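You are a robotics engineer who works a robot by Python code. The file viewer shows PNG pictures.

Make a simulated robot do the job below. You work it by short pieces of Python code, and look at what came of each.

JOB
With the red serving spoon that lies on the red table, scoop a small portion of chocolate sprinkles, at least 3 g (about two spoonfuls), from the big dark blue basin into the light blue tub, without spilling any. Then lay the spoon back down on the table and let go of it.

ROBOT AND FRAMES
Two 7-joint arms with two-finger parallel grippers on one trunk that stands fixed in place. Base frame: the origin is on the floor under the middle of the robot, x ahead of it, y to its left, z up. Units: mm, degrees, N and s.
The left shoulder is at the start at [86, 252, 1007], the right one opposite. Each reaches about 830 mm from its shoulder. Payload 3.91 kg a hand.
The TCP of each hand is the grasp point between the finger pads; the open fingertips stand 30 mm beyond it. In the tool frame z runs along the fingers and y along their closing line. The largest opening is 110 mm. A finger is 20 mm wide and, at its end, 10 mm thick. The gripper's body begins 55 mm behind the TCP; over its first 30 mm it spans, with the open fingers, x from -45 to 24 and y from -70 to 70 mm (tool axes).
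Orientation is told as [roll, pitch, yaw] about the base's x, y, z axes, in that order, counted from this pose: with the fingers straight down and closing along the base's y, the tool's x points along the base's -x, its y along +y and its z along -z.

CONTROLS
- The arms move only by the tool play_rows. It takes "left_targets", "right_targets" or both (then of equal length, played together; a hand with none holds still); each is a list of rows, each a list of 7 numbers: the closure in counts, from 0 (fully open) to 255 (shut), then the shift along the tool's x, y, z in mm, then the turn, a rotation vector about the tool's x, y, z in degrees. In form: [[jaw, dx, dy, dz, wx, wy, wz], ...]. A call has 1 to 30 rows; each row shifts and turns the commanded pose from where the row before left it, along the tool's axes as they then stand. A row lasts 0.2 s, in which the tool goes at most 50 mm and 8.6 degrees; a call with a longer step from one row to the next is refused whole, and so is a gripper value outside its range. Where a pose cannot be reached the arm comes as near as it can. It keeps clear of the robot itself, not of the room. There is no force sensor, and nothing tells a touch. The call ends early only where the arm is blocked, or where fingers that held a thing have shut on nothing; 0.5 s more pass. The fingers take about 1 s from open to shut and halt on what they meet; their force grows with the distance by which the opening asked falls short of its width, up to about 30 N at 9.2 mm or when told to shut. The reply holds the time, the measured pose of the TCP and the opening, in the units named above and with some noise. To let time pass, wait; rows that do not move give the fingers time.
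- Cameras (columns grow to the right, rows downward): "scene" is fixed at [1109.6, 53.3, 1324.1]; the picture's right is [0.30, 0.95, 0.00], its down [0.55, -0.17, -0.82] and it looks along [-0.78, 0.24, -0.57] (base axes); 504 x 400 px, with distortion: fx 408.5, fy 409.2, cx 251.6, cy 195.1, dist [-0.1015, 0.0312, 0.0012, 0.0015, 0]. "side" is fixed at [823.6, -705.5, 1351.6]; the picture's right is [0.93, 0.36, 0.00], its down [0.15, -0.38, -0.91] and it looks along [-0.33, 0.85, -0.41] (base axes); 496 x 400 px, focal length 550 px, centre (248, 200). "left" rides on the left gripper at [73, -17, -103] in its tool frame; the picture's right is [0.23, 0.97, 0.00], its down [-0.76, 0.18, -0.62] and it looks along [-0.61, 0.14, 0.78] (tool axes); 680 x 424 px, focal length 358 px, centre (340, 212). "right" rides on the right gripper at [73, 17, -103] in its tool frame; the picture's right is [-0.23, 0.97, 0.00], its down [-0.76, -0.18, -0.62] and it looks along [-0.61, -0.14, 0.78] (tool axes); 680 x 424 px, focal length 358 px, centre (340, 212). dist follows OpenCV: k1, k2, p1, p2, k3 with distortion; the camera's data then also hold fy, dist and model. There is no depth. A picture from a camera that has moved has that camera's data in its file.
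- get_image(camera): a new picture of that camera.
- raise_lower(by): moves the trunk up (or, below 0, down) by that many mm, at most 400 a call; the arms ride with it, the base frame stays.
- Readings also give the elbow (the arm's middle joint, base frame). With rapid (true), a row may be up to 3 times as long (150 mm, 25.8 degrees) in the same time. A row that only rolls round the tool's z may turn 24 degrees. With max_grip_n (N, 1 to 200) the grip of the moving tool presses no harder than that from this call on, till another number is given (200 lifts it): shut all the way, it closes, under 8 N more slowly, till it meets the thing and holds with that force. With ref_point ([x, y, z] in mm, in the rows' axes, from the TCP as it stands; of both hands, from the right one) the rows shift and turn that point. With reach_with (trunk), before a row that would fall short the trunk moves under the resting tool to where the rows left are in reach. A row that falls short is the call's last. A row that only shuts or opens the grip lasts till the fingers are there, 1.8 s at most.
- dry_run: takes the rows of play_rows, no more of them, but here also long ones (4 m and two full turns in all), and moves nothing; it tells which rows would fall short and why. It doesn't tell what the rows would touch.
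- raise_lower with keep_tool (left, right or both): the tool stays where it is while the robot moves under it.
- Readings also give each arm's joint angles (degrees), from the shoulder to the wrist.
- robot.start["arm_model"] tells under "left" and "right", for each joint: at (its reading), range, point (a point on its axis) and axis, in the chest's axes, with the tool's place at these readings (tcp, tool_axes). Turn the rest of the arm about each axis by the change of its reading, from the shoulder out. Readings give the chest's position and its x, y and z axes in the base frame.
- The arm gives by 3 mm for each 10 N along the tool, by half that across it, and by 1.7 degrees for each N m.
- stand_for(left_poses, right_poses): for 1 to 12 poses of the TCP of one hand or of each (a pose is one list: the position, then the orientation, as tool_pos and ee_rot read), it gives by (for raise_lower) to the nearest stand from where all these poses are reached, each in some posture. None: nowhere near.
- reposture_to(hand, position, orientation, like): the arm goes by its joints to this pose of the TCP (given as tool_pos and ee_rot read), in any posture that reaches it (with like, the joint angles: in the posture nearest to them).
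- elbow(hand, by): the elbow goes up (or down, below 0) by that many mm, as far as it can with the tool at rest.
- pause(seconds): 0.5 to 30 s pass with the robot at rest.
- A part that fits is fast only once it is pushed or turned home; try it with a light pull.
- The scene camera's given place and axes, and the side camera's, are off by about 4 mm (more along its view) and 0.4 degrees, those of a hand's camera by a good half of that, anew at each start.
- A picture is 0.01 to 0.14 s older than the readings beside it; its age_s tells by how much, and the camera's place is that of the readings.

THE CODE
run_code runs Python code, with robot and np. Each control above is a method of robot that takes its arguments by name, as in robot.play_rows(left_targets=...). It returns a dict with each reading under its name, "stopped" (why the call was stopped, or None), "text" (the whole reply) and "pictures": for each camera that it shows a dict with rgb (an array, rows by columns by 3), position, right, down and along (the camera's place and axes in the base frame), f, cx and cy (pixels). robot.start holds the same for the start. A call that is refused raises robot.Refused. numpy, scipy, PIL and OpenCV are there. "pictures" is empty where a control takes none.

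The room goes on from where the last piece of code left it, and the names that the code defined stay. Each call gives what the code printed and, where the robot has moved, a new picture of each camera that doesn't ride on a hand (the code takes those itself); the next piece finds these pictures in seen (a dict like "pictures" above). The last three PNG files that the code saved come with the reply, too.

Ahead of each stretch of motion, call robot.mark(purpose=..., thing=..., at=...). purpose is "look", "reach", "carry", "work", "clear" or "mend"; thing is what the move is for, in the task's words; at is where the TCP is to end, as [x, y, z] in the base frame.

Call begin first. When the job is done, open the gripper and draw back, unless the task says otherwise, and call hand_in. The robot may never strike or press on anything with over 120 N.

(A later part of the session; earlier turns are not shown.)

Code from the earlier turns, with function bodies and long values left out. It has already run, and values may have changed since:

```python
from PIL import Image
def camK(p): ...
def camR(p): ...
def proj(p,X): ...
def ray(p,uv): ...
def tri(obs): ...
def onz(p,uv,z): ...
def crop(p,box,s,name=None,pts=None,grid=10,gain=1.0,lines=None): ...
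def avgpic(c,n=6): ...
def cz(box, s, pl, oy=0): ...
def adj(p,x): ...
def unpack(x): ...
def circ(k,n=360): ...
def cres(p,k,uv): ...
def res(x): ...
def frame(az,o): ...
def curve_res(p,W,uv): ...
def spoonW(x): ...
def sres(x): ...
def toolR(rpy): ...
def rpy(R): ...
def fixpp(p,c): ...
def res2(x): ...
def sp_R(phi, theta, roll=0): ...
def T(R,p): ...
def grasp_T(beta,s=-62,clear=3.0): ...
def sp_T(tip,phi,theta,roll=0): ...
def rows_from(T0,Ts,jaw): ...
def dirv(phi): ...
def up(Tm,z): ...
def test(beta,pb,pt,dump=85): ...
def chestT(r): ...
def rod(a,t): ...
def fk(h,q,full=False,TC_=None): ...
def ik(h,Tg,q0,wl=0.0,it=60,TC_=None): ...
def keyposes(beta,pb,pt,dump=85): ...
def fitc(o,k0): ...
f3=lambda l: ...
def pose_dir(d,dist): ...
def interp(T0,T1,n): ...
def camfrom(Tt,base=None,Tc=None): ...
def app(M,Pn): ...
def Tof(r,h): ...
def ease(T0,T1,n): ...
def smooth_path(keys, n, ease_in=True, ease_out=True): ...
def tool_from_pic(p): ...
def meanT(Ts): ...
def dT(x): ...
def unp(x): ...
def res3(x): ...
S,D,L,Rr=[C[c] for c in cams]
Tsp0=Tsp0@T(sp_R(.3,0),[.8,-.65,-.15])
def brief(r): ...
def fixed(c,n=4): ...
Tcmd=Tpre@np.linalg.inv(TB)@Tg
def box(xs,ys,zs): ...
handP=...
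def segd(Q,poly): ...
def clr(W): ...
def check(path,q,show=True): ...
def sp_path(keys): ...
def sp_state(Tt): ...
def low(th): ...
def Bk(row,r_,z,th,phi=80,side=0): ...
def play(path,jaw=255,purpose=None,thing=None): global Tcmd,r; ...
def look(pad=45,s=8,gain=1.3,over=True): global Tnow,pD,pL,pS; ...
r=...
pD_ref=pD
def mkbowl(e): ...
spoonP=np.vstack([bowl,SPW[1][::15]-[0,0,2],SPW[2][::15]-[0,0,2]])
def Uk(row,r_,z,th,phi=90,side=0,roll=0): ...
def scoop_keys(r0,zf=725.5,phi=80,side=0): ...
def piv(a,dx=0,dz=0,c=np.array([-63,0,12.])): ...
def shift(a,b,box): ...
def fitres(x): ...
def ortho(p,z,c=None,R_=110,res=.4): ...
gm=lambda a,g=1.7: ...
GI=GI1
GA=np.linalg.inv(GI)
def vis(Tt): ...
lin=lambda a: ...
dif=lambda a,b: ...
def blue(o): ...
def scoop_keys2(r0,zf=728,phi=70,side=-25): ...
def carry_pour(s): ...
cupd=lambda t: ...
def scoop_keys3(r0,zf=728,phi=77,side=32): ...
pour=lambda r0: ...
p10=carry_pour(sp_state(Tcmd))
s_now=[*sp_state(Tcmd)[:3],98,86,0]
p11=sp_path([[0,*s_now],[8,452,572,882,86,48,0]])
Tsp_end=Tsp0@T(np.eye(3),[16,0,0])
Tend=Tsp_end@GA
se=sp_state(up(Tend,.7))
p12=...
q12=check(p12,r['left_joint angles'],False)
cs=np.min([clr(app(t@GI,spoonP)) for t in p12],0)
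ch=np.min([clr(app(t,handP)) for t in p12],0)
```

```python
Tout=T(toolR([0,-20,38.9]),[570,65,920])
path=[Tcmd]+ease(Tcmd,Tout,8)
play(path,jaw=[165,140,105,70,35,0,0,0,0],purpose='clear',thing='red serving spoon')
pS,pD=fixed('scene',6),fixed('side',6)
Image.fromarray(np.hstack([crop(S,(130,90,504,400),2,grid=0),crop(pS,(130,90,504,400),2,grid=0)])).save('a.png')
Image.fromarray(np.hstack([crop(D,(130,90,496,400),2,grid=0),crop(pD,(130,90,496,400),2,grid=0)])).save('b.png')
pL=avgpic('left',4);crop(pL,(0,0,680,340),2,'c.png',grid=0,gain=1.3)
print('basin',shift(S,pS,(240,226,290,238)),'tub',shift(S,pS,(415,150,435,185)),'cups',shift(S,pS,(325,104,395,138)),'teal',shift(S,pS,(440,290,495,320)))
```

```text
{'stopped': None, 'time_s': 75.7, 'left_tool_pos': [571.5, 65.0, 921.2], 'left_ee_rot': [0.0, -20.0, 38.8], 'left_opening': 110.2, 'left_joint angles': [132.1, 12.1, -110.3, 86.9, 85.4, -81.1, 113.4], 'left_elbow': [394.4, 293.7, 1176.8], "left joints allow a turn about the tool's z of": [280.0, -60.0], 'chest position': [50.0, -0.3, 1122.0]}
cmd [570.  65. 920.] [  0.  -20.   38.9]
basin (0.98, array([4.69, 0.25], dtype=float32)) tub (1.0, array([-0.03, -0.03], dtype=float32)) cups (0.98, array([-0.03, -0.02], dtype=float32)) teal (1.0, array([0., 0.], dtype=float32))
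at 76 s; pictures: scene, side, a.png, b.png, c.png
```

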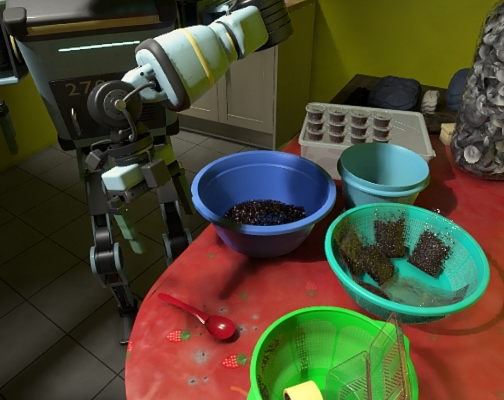

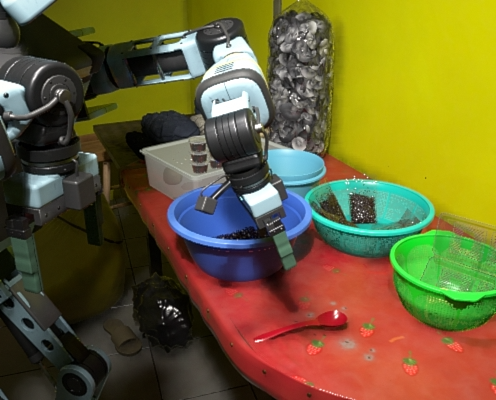

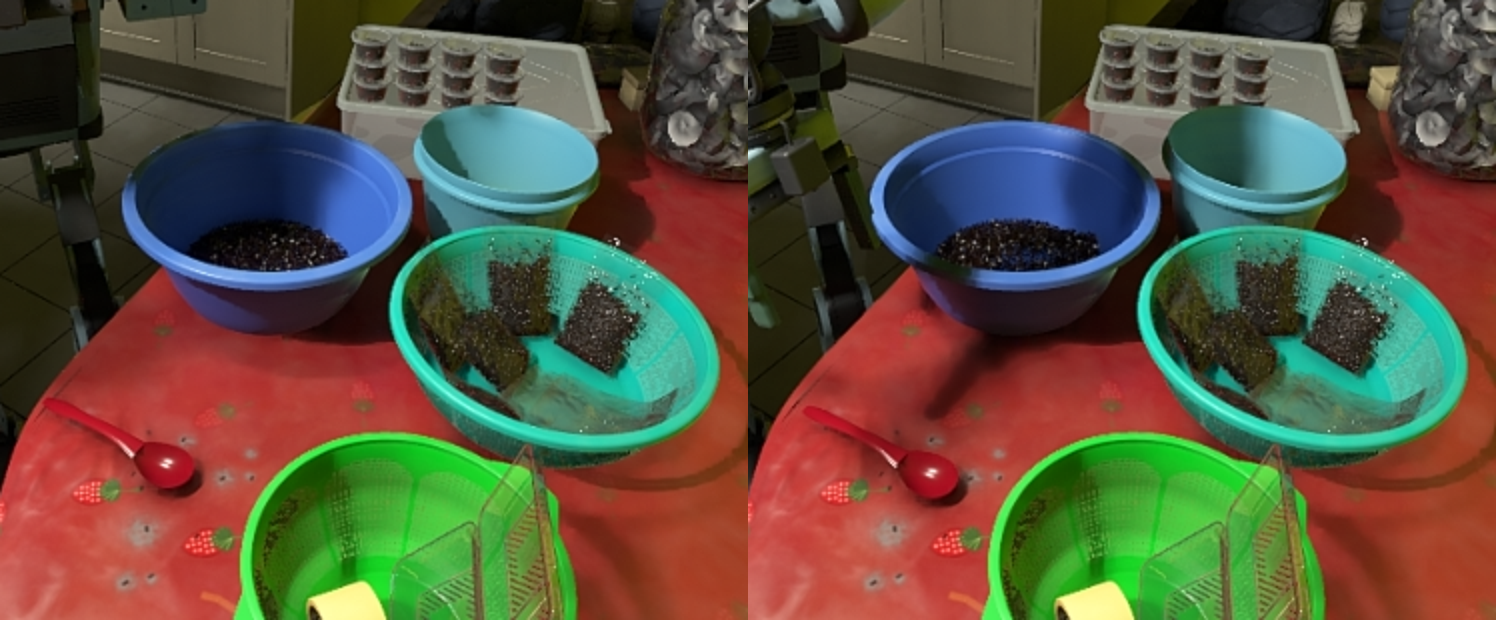

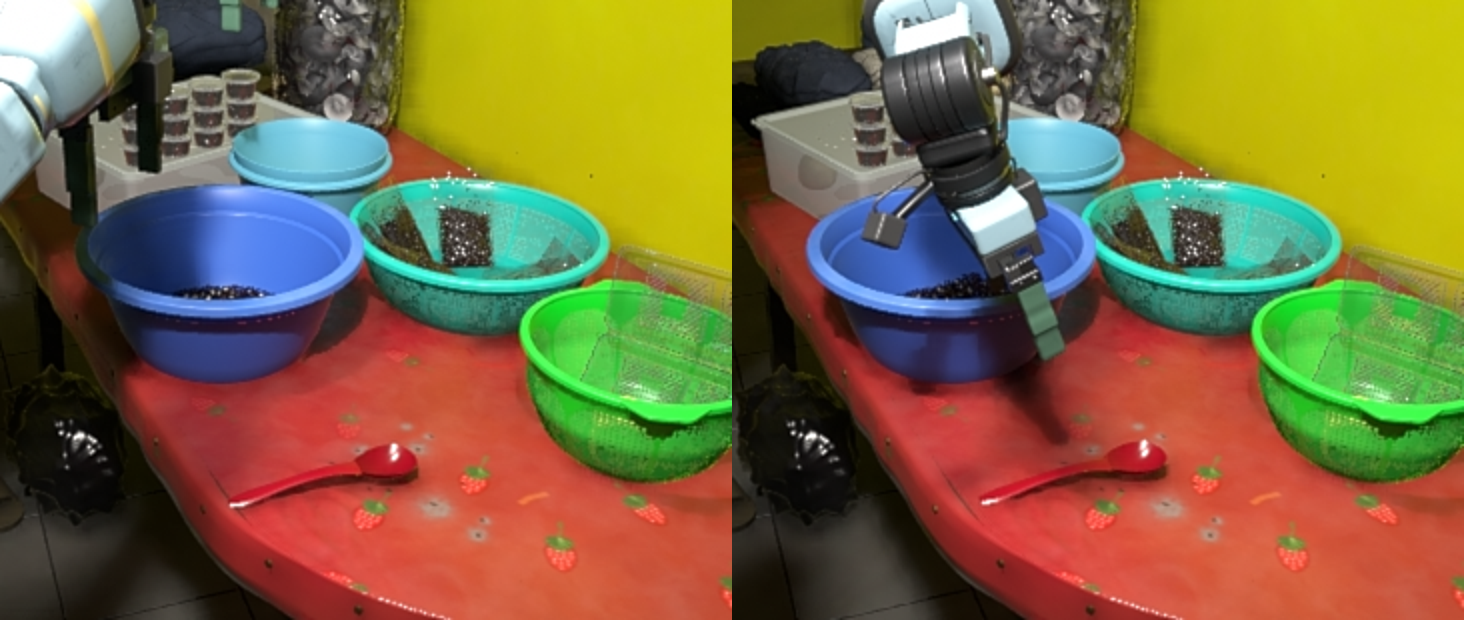

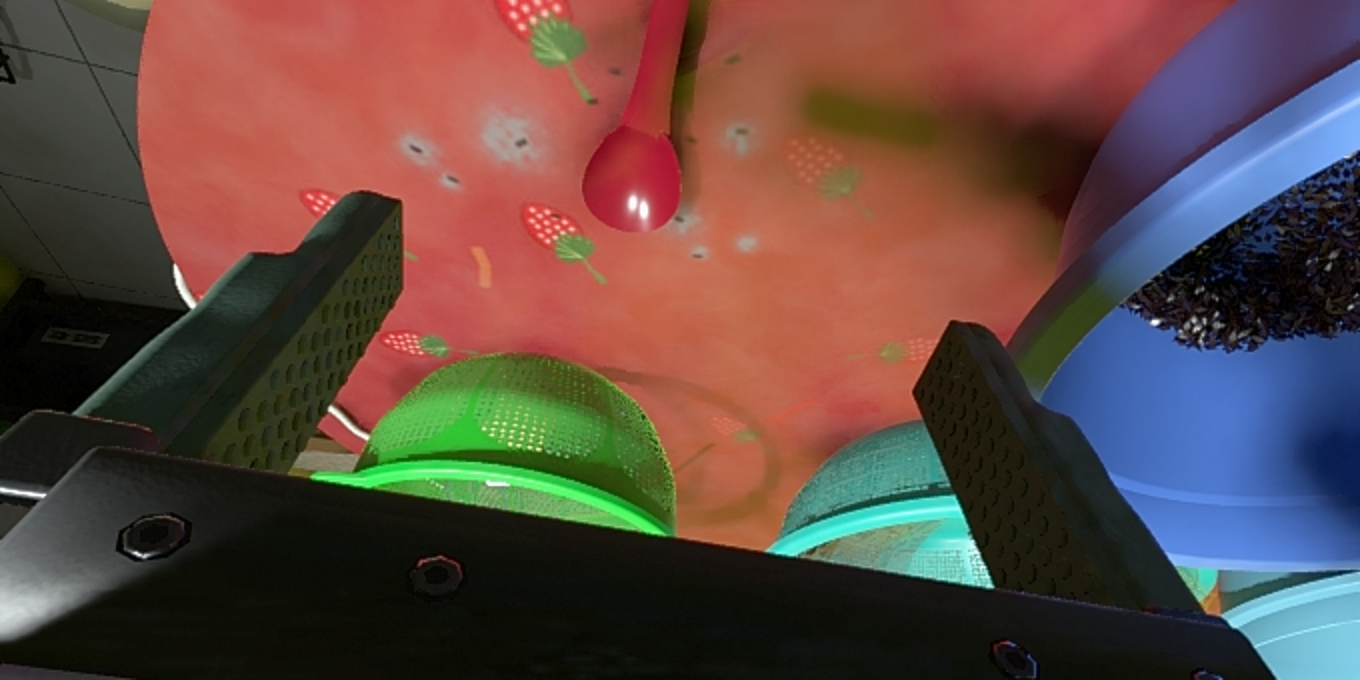

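```python
print(shift(S,pS,(324,182,340,205)),shift(S,pS,(188,198,206,214)),shift(pD_ref,pD,(162,200,180,230)),shift(D,pD,(298,210,312,235)))
```

```text
(0.85, array([0.94, 2.15], dtype=float32)) (0.99, array([-0.17, -0.67], dtype=float32)) (1.0, array([-0.01, -0.01], dtype=float32)) (0.99, array([ 0.31, -0.04], dtype=float32))
at 76 s; pictures: none, as the robot has not moved
```

Request:
hand_in()

```text
Handed in.
```

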